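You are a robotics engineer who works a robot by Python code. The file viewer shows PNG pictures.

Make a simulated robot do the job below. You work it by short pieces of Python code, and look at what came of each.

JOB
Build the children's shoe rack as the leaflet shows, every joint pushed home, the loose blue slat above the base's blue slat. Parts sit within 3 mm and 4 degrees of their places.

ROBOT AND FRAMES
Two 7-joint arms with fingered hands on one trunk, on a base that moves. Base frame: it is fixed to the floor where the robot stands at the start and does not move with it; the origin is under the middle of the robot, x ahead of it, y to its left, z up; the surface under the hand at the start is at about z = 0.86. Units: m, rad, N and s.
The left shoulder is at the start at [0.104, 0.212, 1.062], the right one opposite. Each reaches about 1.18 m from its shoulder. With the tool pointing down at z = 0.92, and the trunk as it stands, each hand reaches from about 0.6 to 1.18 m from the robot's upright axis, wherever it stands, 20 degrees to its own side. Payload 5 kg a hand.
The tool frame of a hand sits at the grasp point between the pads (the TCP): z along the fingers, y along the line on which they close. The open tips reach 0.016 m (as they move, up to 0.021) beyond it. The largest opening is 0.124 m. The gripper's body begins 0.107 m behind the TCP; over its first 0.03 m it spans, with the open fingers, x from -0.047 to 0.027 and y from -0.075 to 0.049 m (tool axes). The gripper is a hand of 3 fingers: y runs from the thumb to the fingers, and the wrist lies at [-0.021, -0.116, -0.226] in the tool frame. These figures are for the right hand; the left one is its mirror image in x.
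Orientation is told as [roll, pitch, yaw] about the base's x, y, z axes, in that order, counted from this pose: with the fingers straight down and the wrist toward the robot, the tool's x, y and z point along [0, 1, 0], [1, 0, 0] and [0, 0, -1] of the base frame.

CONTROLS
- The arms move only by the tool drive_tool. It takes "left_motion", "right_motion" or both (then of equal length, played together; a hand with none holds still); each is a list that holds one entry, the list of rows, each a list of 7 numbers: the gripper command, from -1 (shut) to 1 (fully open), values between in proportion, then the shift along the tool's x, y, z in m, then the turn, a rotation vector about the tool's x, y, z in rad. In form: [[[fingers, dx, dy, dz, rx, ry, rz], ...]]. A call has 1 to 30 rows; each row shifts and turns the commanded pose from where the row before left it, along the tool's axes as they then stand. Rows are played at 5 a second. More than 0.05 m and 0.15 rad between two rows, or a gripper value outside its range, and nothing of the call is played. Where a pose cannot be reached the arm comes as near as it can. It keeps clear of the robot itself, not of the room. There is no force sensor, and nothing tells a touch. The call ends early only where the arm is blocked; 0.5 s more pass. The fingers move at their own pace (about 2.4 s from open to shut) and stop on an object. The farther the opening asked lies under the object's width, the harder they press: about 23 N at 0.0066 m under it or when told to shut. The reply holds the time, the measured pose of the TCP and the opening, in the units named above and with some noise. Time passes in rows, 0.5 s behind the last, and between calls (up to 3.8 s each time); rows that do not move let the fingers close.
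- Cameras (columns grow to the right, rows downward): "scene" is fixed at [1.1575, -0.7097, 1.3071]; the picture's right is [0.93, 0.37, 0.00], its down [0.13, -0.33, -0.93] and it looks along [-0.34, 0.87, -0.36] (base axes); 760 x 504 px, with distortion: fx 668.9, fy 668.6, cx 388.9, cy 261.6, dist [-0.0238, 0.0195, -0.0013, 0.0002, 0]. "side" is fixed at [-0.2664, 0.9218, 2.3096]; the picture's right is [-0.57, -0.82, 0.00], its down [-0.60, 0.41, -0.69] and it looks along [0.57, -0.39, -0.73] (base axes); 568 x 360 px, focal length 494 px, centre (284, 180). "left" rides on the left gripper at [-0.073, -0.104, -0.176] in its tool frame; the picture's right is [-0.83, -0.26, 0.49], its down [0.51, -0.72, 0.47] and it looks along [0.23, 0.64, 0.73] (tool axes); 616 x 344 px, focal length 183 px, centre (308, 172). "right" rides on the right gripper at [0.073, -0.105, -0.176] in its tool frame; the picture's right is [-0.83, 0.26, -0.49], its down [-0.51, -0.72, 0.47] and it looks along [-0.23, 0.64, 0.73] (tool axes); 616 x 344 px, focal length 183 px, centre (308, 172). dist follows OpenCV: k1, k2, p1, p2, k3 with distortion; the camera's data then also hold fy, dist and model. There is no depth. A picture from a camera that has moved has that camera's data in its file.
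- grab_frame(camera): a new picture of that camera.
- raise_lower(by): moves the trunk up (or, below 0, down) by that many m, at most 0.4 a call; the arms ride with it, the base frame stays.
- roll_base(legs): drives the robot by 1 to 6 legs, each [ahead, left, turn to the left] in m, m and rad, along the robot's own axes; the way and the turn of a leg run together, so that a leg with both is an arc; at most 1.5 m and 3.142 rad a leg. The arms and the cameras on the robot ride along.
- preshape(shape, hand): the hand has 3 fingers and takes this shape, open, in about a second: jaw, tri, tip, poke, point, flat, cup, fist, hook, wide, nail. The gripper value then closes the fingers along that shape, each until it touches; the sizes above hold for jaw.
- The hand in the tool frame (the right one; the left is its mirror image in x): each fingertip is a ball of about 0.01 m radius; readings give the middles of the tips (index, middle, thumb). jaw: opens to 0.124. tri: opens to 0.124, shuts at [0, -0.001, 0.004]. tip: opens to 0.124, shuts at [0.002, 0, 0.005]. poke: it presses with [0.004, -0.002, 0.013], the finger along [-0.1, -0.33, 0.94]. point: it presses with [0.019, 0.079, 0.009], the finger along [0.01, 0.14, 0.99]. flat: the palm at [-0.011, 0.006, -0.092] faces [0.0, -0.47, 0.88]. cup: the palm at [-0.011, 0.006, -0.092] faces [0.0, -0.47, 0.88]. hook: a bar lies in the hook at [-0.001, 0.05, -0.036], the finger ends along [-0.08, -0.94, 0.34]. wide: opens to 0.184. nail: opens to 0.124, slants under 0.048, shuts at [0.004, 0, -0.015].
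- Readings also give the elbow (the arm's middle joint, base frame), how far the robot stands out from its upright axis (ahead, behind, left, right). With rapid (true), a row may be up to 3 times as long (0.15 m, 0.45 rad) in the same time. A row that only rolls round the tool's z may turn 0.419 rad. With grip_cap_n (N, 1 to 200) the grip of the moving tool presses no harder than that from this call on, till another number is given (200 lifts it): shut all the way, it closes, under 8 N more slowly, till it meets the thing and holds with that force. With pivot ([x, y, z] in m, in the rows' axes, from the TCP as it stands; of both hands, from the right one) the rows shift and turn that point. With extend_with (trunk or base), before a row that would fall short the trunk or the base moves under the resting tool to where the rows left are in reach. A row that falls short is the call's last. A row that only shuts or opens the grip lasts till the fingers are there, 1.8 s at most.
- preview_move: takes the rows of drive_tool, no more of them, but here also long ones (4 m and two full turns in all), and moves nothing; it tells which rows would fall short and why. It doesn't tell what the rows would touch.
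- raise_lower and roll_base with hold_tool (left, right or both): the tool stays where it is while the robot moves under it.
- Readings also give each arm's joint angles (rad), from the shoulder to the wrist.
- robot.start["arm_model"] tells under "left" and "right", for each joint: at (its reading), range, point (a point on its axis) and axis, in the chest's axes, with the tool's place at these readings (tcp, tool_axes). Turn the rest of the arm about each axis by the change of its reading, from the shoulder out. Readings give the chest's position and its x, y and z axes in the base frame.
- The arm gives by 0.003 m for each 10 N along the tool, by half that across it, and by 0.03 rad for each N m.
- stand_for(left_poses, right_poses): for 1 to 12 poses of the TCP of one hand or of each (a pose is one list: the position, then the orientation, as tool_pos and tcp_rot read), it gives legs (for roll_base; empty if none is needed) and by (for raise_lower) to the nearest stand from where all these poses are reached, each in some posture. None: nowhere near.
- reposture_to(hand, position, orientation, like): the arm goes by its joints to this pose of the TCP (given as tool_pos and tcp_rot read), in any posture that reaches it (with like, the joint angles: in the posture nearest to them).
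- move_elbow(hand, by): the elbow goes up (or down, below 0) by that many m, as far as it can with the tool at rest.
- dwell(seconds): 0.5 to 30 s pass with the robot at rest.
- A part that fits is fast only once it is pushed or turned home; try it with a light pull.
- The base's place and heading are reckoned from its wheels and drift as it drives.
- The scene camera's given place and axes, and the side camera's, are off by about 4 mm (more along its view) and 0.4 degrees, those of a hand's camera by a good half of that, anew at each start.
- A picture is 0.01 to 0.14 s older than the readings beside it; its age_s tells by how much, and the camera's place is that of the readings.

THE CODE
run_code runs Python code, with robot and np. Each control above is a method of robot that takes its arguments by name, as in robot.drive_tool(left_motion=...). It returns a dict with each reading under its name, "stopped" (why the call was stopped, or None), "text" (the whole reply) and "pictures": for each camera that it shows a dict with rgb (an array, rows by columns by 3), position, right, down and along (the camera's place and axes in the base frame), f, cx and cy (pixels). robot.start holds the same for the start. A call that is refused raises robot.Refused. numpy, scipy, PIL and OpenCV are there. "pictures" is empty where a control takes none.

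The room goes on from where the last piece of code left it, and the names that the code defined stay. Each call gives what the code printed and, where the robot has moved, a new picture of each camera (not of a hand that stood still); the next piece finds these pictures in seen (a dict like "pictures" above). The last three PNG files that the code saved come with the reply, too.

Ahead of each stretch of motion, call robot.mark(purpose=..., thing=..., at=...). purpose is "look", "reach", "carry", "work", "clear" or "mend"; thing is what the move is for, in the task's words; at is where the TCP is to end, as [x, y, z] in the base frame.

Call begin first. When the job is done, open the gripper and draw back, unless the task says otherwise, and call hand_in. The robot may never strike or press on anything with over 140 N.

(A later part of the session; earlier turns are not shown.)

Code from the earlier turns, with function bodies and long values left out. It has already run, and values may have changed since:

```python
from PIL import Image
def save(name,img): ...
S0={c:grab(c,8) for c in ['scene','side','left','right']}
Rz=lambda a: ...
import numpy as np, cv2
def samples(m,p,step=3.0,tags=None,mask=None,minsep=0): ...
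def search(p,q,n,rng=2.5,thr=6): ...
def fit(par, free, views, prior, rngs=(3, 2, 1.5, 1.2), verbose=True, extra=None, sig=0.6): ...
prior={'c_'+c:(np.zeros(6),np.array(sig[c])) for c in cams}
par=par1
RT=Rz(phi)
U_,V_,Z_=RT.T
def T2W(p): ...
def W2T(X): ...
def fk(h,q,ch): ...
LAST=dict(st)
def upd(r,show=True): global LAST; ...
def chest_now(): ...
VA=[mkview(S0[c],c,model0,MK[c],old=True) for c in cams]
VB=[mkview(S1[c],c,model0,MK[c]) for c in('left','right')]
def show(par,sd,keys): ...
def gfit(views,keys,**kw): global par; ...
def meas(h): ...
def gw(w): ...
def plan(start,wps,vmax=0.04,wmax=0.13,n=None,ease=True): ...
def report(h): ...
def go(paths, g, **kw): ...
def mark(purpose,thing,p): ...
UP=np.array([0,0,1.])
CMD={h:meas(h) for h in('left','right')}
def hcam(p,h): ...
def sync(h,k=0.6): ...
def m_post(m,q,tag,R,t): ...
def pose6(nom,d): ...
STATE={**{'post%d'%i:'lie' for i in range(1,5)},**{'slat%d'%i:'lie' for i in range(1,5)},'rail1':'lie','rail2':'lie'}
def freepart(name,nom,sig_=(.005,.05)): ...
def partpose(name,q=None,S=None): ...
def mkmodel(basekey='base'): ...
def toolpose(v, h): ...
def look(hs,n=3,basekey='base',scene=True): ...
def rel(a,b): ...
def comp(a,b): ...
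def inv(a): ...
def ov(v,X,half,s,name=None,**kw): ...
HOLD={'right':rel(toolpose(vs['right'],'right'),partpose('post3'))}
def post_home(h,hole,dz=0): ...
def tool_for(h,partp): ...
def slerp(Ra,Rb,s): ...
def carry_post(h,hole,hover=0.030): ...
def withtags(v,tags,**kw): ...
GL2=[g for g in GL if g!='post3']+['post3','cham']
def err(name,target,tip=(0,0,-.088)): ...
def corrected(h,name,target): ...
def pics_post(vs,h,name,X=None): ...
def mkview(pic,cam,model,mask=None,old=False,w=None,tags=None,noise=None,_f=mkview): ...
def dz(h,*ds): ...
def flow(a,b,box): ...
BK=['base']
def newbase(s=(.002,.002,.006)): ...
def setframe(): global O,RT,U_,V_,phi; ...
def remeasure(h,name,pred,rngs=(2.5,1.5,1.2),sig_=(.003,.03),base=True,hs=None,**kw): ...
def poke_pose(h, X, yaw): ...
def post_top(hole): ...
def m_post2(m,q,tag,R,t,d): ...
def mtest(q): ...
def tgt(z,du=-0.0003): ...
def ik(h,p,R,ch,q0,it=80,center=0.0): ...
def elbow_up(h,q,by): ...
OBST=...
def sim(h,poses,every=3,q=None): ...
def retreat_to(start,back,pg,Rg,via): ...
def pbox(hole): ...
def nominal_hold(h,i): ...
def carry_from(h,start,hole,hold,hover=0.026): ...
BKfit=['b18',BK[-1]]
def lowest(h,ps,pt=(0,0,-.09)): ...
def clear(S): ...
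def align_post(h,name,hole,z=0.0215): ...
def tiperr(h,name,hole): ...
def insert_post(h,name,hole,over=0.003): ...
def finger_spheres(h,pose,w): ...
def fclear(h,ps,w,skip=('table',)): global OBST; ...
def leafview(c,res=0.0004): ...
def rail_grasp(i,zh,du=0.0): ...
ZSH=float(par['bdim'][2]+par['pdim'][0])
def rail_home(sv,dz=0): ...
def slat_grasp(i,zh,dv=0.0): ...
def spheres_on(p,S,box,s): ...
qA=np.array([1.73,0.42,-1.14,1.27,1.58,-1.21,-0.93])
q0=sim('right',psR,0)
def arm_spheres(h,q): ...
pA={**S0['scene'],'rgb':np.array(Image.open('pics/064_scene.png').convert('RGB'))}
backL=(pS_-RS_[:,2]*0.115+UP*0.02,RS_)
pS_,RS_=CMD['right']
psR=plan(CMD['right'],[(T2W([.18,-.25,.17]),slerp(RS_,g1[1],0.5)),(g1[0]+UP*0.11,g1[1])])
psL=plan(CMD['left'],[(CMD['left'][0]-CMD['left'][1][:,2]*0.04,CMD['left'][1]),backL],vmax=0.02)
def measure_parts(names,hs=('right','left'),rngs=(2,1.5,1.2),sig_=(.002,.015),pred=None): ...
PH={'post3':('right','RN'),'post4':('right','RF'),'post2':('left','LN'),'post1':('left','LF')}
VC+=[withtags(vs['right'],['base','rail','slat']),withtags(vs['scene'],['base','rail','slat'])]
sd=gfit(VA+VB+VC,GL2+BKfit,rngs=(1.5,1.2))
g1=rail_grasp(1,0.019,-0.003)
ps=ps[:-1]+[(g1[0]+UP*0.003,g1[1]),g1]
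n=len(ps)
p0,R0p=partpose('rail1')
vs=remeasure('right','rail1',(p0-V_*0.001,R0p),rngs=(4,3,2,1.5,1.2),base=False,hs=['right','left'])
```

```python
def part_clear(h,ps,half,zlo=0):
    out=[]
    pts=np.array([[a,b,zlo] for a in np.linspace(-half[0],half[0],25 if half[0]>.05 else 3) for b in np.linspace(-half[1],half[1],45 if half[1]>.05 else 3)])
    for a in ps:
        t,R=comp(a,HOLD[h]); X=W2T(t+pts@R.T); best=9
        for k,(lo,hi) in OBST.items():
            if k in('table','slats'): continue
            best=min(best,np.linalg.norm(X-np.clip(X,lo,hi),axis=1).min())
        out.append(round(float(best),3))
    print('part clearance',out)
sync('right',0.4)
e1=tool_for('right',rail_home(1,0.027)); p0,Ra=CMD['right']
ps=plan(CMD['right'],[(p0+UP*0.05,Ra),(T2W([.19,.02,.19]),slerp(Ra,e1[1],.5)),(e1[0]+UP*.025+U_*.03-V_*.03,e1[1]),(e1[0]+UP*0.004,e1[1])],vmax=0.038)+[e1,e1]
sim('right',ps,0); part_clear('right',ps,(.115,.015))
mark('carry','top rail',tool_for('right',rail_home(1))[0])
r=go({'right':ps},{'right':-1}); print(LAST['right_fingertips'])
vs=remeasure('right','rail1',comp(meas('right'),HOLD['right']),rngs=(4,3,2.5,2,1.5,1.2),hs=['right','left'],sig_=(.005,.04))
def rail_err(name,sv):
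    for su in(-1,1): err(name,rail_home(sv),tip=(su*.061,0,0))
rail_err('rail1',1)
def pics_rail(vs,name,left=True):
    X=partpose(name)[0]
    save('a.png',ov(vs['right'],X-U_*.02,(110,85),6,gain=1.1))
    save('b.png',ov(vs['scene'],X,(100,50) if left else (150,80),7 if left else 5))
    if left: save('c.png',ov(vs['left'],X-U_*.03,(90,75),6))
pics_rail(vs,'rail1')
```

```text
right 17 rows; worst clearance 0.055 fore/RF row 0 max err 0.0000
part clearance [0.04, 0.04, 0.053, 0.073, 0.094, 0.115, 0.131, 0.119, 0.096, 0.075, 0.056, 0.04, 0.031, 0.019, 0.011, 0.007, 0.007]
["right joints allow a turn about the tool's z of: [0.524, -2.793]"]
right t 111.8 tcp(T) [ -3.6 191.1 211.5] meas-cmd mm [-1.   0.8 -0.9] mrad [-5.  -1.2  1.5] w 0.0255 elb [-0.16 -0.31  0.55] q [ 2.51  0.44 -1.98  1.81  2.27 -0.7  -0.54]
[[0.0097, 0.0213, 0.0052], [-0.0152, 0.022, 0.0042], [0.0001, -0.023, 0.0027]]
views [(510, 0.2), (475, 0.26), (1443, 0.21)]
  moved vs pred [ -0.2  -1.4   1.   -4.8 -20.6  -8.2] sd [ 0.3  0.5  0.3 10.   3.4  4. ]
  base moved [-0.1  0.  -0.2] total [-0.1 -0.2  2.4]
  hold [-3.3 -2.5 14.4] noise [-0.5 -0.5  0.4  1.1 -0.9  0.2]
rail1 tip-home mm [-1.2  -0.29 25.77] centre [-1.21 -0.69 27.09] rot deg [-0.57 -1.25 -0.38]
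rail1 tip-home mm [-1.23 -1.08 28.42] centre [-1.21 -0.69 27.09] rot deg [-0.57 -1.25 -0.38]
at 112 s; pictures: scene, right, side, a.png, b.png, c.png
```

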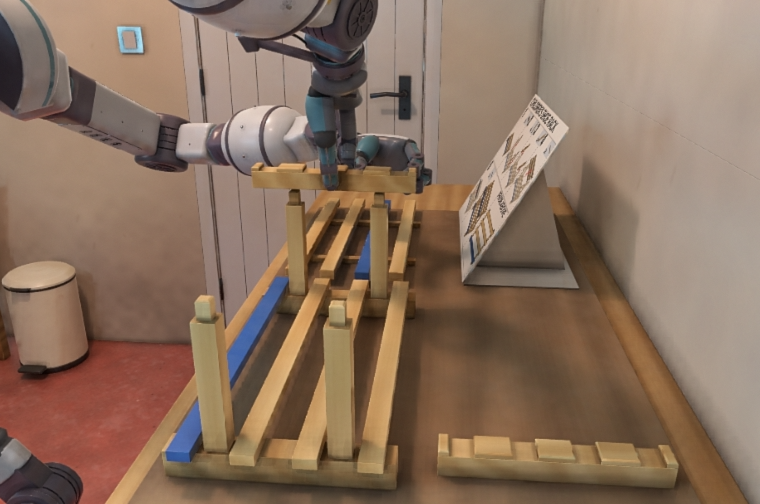

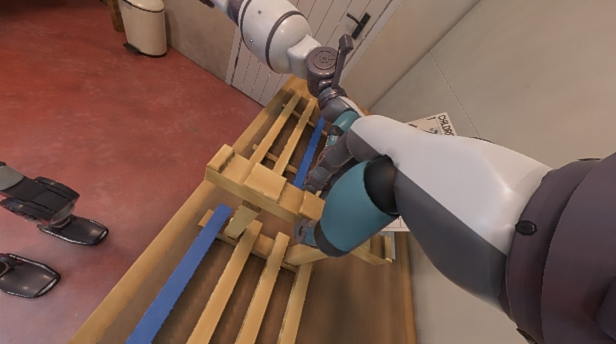

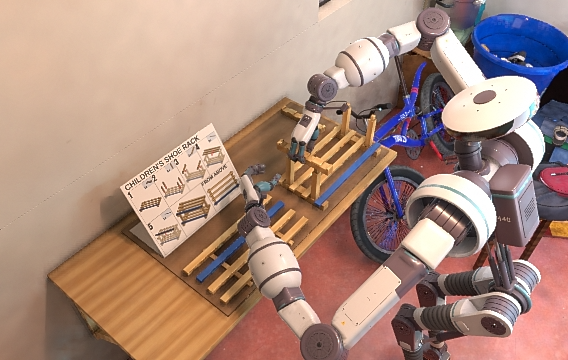

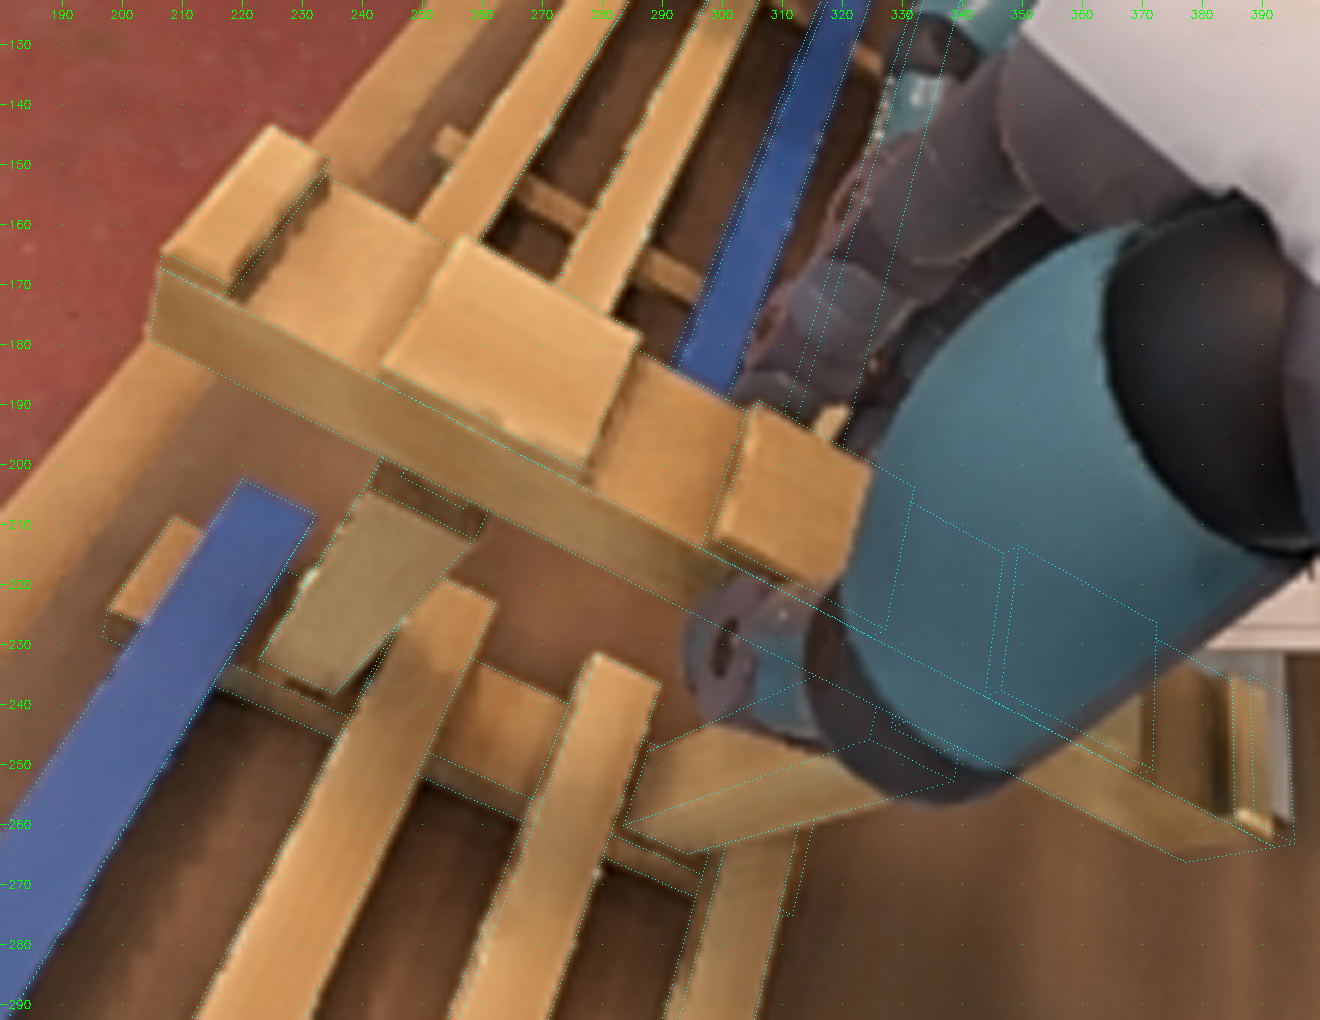

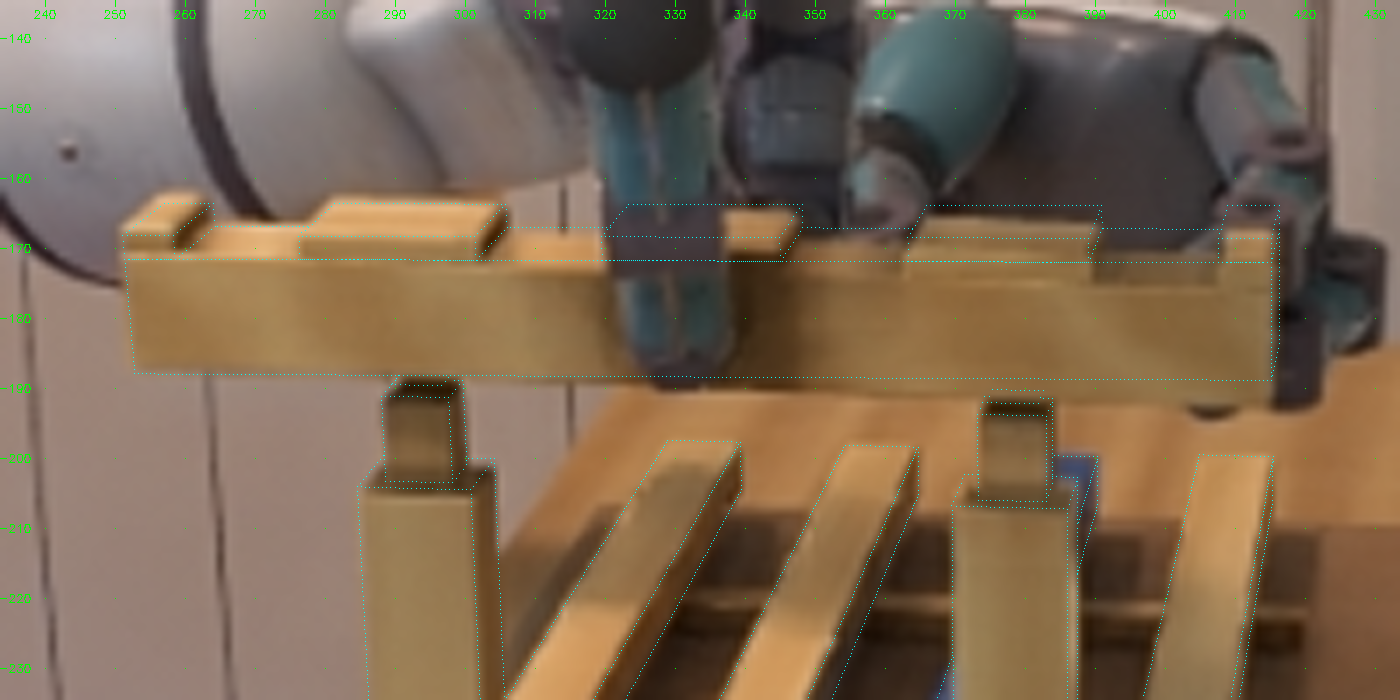

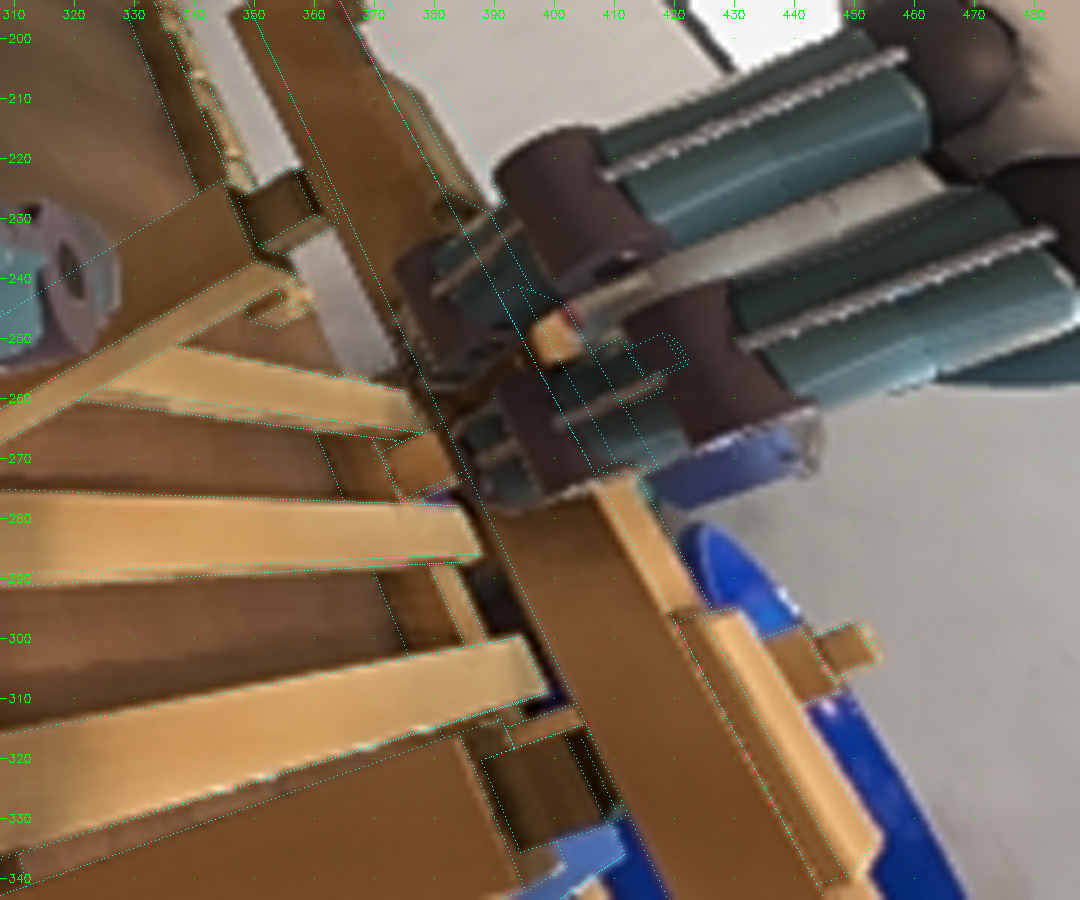

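```python
def score(views,name,q):
    s=0
    for v in views:
        p=v['cam'](q); m=v['model'](q); I,T,uv,n=samples(m,p,tags=[name],mask=v['mask'])
        if len(I)==0: continue
        o,b,ok=search(p,uv,n,1.5); s+=(np.minimum(b,25)/25*ok*np.exp(-0.5*(o/0.45)**2)).sum()
    return s
def refit(vs,name,starts=8,sd0=(.0015,.012),seed=0):
    global par
    k=STATE[name][1]; rng_=np.random.default_rng(seed); views=[withtags(v,[name]) for v in vs.values()]; res=[]
    inits=[np.zeros(6),par[k].copy()]+[rng_.normal(size=6)*np.repeat(sd0,3) for i in range(starts)]
    for d in inits:
        q,_=fit({**par,k:d},[k],views,prior,rngs=(2.5,2,1.5,1.2),verbose=False); res.append((score(views,name,q),q[k]))
    res.sort(key=lambda a:-a[0]); print('  scores',[round(float(a[0])) for a in res]); par[k]=res[0][1]
    sd=gfit(list(vs.values()),[k,BK[-1]],rngs=(1.3,1.2)); setframe(); print('  d',(par[k]*1000).round(1),'sd',(sd[k]*1000).round(1))
refit(vs,'rail1'); rail_err('rail1',1)
for n_ in('post2','post1'): err(n_,post_home(*PH[n_]),tip=(0,0,.088))
pics_rail(vs,'rail1')
```

```text
scores [219, 219, 219, 219, 219, 219, 219, 174, 174, 172]
views [(515, 0.2), (477, 0.26), (1493, 0.21)]
  d [-1.2 -0.2 -1.1  8.1 10.1  4.2] sd [0.2 0.5 0.2 9.1 2.6 3.4]
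rail1 tip-home mm [-2.15  0.11 25.55] centre [-2.16  0.47 25.01] rot deg [0.18 0.51 0.33]
rail1 tip-home mm [-2.16  0.82 24.46] centre [-2.16  0.47 25.01] rot deg [0.18 0.51 0.33]
post2 tip-home mm [0.06 1.09 0.96] centre [0.14 0.89 0.96] rot deg [-0.13 -0.05 -0.21]
post1 tip-home mm [-0.03  0.93  0.41] centre [0.07 0.6  0.41] rot deg [-0.21 -0.07 -0.13]
at 112 s; pictures: a.png, b.png, c.png
```

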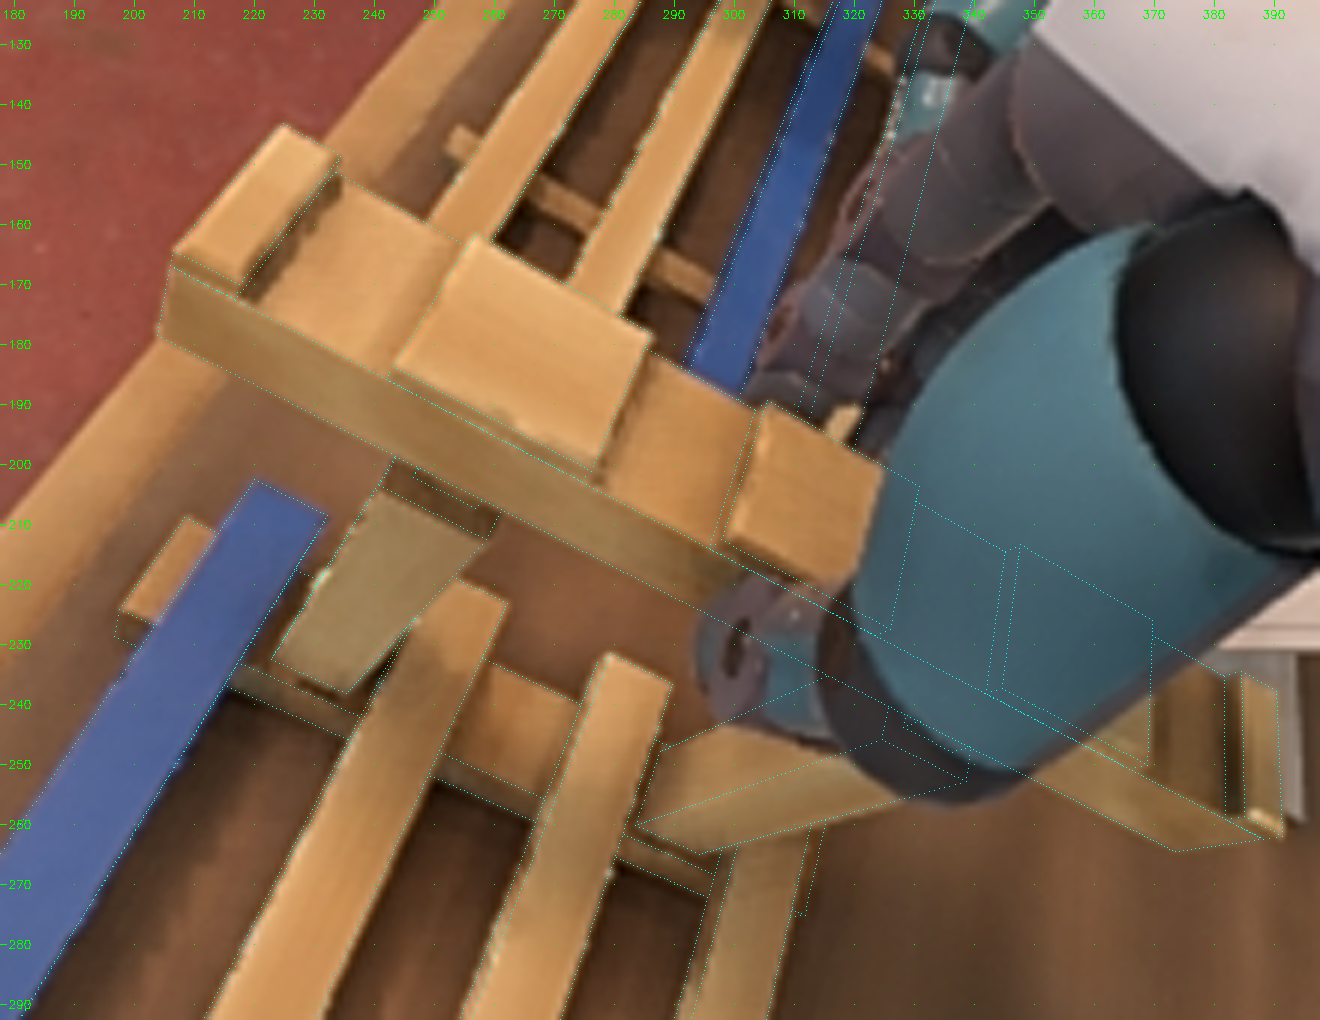

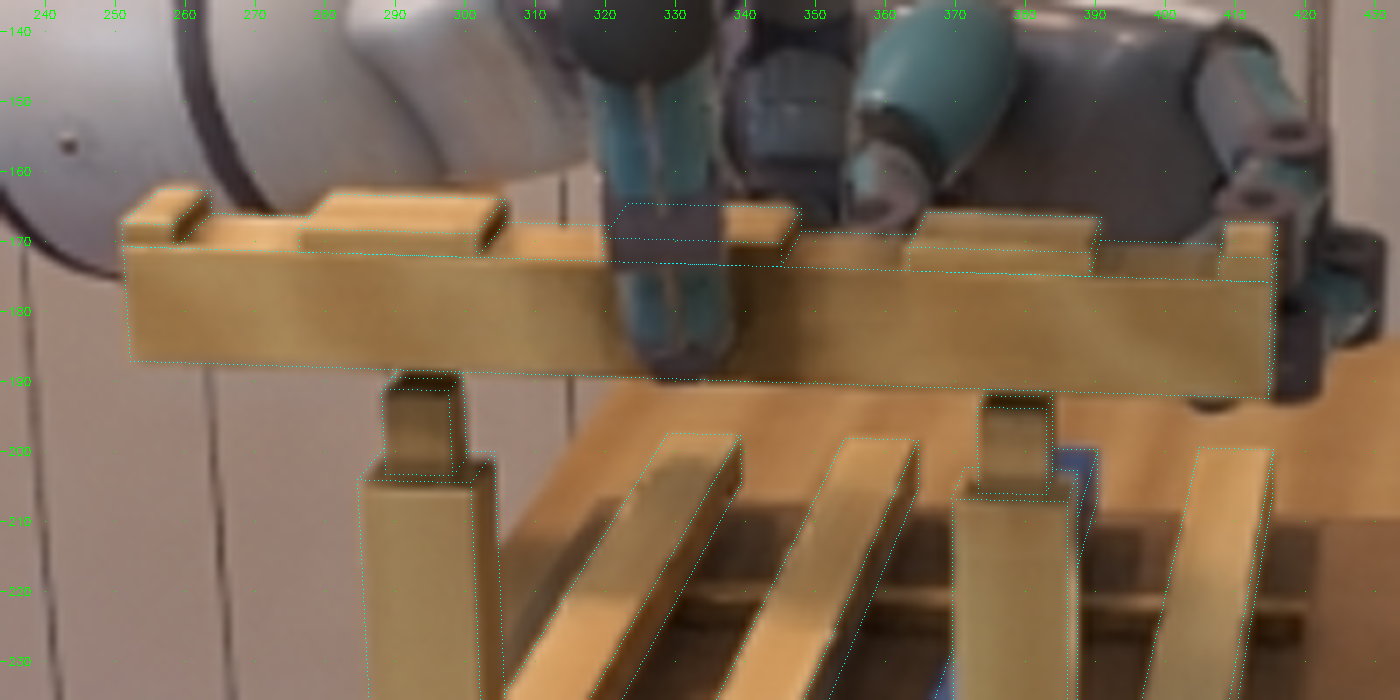

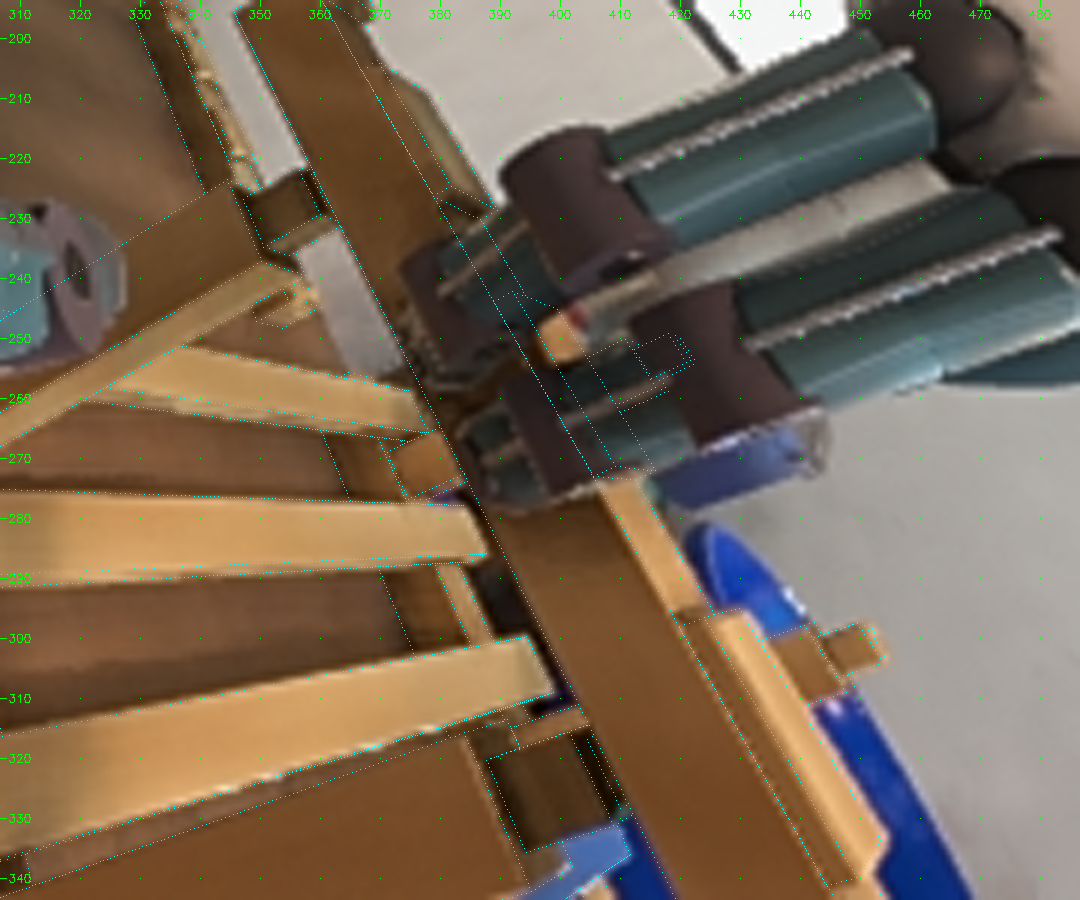

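```python
ks=[STATE[n_][1] for n_ in('post1','post2','rail1')]
sd=gfit(list(vs.values()),ks,rngs=(1.3,1.2))
def tenon_tops(names): return np.array([partpose(n_)[0]+partpose(n_)[1]@[0,0,.088] for n_ in names])
def rail_target(sv,dz):
    T=W2T(tenon_tops(('post2','post1') if sv>0 else ('post3','post4'))); c=T.mean(0)
    return T2W([c[0],c[1],ZSH+dz]),RT@Rz(0.5*np.arctan2(T[1,1]-T[0,1],T[1,0]-T[0,0]))
print(W2T(tenon_tops(('post2','post1')))*1000); rail_err('rail1',1)
tg=rail_target(1,0.022); c=corrected('right','rail1',tg)
go({'right':[c,c]},{'right':-1})
vs=remeasure('right','rail1',tg,rngs=(1.8,1.5,1.2),hs=['right','left']); refit(vs,'rail1',4)
for su in(-1,1): err('rail1',rail_target(1,0),tip=(su*.061,0,0))
pics_rail(vs,'rail1')
```

```text
views [(520, 0.18), (477, 0.25), (1488, 0.21)]
[[-60.7257 189.9868 187.7461]
 [ 61.5232 189.4625 187.7763]]
rail1 tip-home mm [-2.11 -0.21 25.46] centre [-2.11  0.14 24.95] rot deg [-0.09  0.49  0.33]
rail1 tip-home mm [-2.12  0.49 24.43] centre [-2.11  0.14 24.95] rot deg [-0.09  0.49  0.33]
["right joints allow a turn about the tool's z of: [0.524, -2.793]"]
right t 112.5 tcp(T) [ -0.7 190.3 208.4] meas-cmd mm [-0.5  0.5 -1.1] mrad [-2.7 -3.7  1.2] w 0.0256 elb [-0.16 -0.32  0.55] q [ 2.51  0.44 -1.99  1.81  2.26 -0.68 -0.53]
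views [(533, 0.18), (477, 0.24), (1490, 0.21)]
  moved vs pred [ 0.2 -0.6  0.2 -0.8  5.5  0.3] sd [0.2 0.4 0.2 8.9 2.6 3.3]
  base moved [ 0.  -0.1  0.1] total [-0.1 -0.3  2.5]
  hold [-1.1 -2.  16.7] noise [ 0.  -0.3  0.3  0.7  1.6  0.8]
  scores [221, 221, 221, 221, 221, 220]
views [(531, 0.18), (477, 0.24), (1486, 0.21)]
  d [ 0.3 -0.6  0.2  0.1  5.5 -0.1] sd [0.2 0.4 0.2 9.  2.6 3.3]
rail1 tip-home mm [ 0.25 -0.56 22.56] centre [ 0.25 -0.57 22.22] rot deg [ 0.01  0.31 -0.01]
rail1 tip-home mm [ 0.25 -0.58 21.89] centre [ 0.25 -0.57 22.22] rot deg [ 0.01  0.31 -0.01]
at 113 s; pictures: scene, side, a.png, b.png, c.png
```

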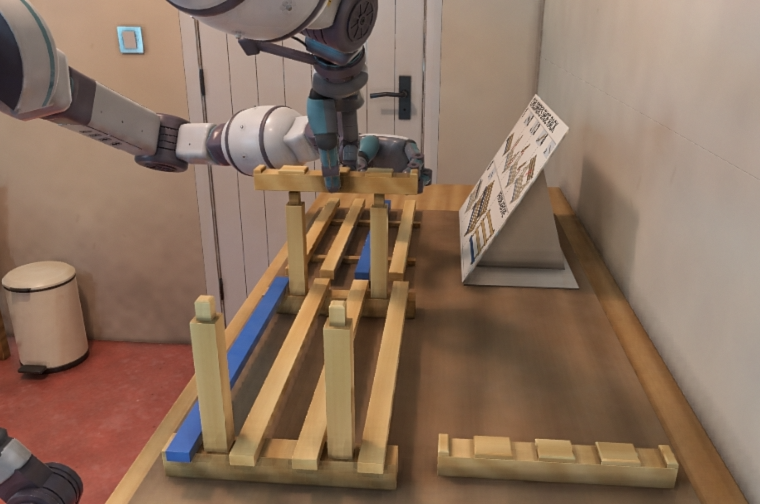

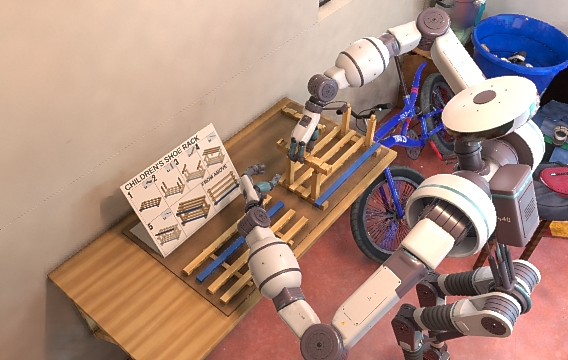

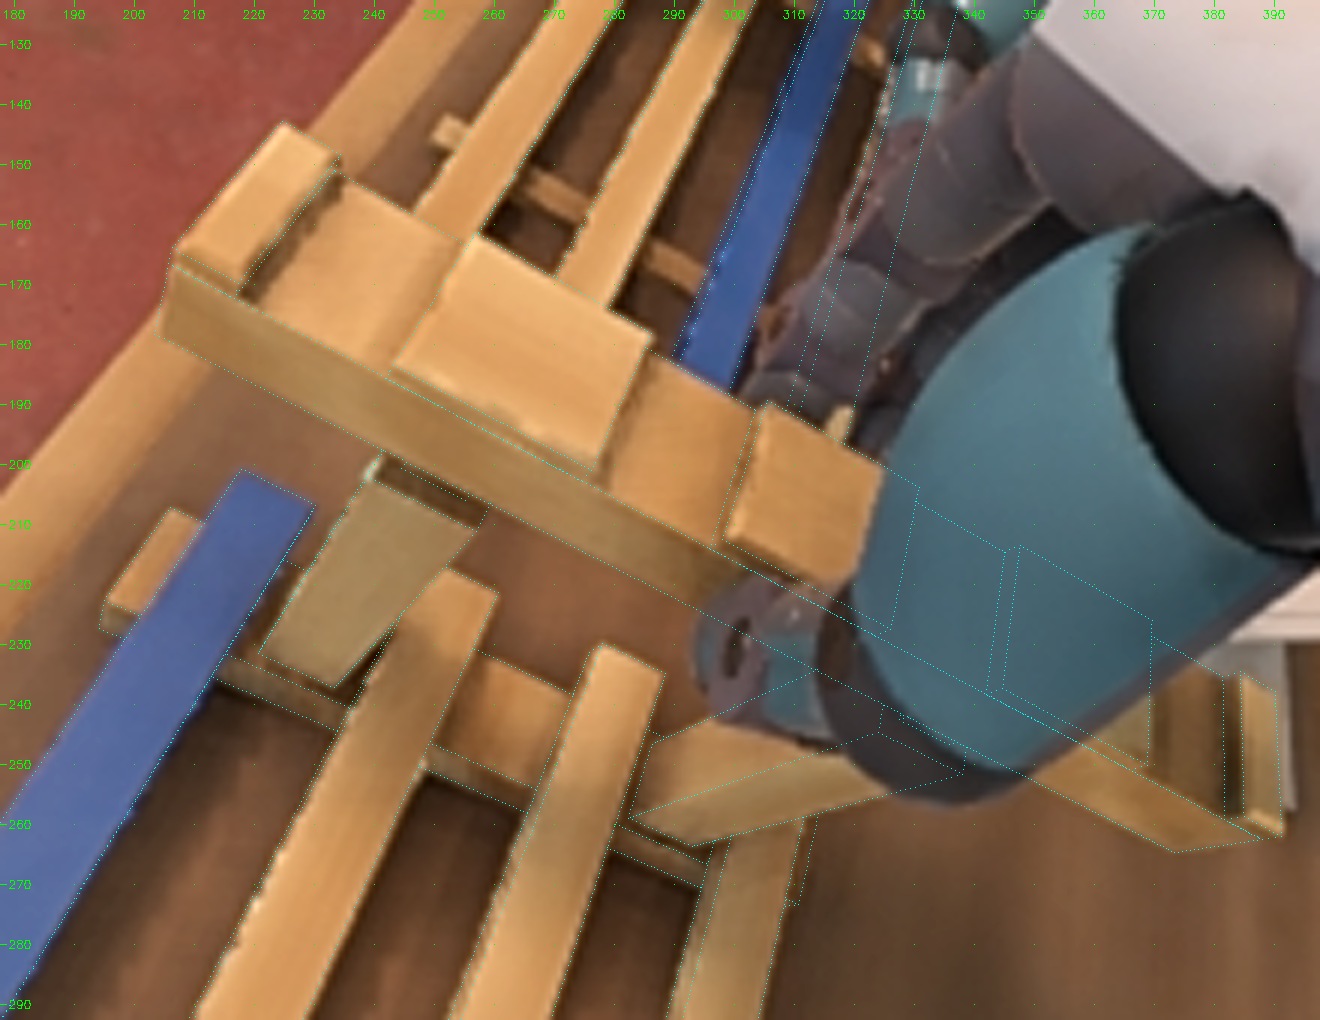

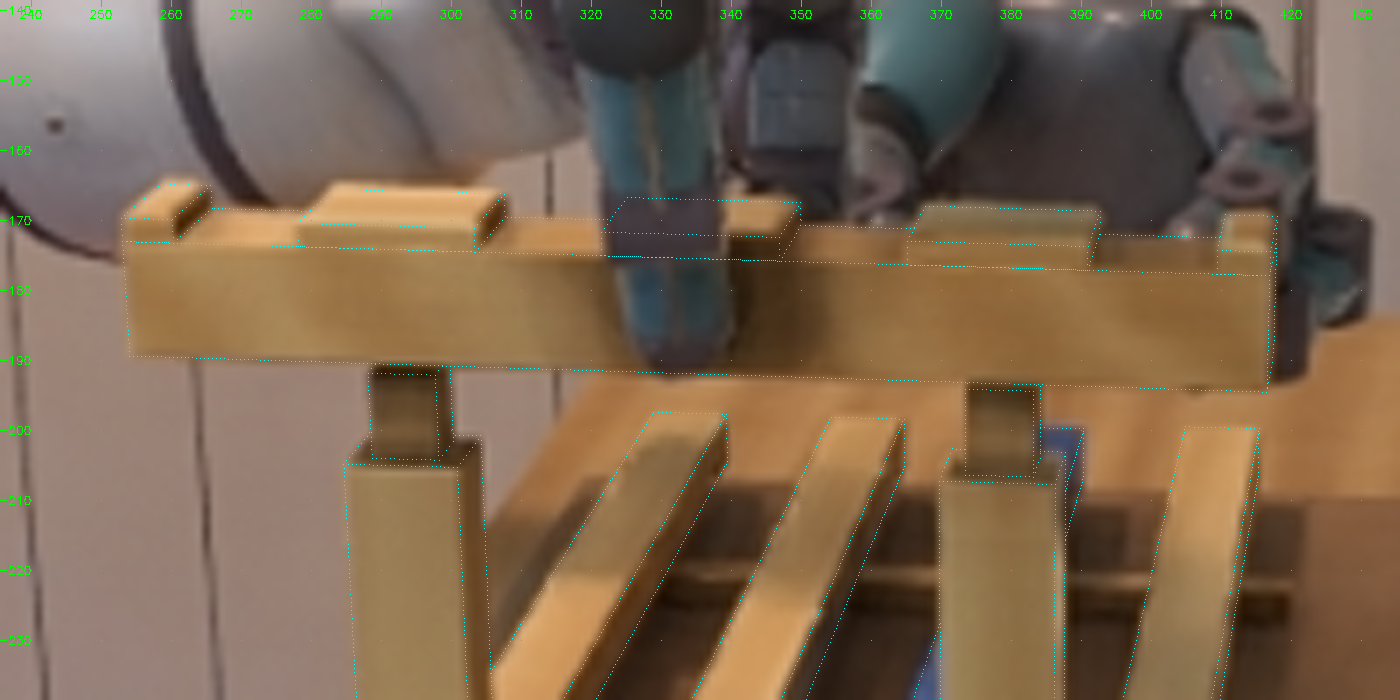

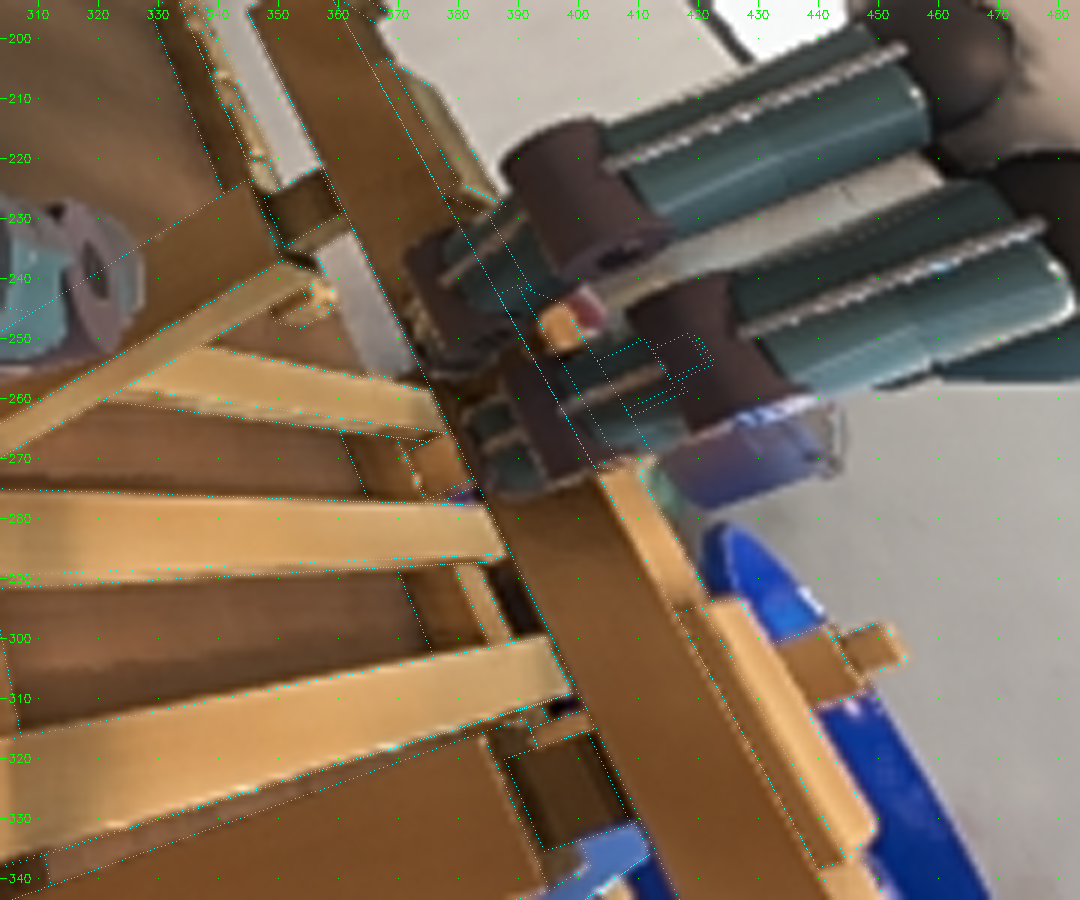

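```python
def push_rail(name,sv,over=0.006):
    mark('work','top rail',tool_for('right',rail_home(sv))[0])
    f=lambda z:corrected('right',name,rail_target(sv,z))
    ps=plan(CMD['right'],[f(.020),f(-over)],vmax=0.0045,ease=False)
    return go({'right':ps+[ps[-1]]},{'right':-1})
r=push_rail('rail1',1); print(LAST['right_fingertips'])
vs=remeasure('right','rail1',rail_target(1,0),rngs=(2,1.5,1.2),hs=['right','left']); refit(vs,'rail1',6)
rail_err('rail1',1); pics_rail(vs,'rail1')
```

```text
["right joints allow a turn about the tool's z of: [0.524, -2.793]"]
right t 114.3 tcp(T) [ -0.5 192.  187.3] meas-cmd mm [0.  1.5 6. ] mrad [-2.6 -2.2  1.1] w 0.0259 elb [-0.16 -0.31  0.54] q [ 2.48  0.43 -2.01  1.81  2.23 -0.65 -0.53]
[[0.0088, 0.0202, 0.0045], [-0.0153, 0.0207, 0.0041], [0.0009, -0.0235, 0.0027]]
views [(536, 0.19), (389, 0.28), (1453, 0.21)]
  moved vs pred [ 0.6 -0.2  0.  -9.2 -0.6 -8.3] sd [0.2 0.4 0.2 9.4 2.4 3.2]
  base moved [ 0.1  0.  -0.6] total [ 0.  -0.3  2. ]
  hold [-3.4 -3.3 17. ] noise [-1.5 -0.9  0.4  1.6 -1.6  1.1]
  scores [235, 235, 234, 234, 234, 234, 234, 234]
views [(533, 0.19), (392, 0.28), (1452, 0.21)]
  d [ 0.6 -0.2  0.  -8.3 -0.5 -8.5] sd [0.2 0.4 0.2 9.3 2.4 3.2]
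rail1 tip-home mm [0.82 0.25 0.  ] centre [ 0.81 -0.37  0.03] rot deg [-0.48 -0.03 -0.58]
rail1 tip-home mm [ 0.81 -0.99  0.06] centre [ 0.81 -0.37  0.03] rot deg [-0.48 -0.03 -0.58]
at 114 s; pictures: scene, right, side, a.png, b.png, c.png
```

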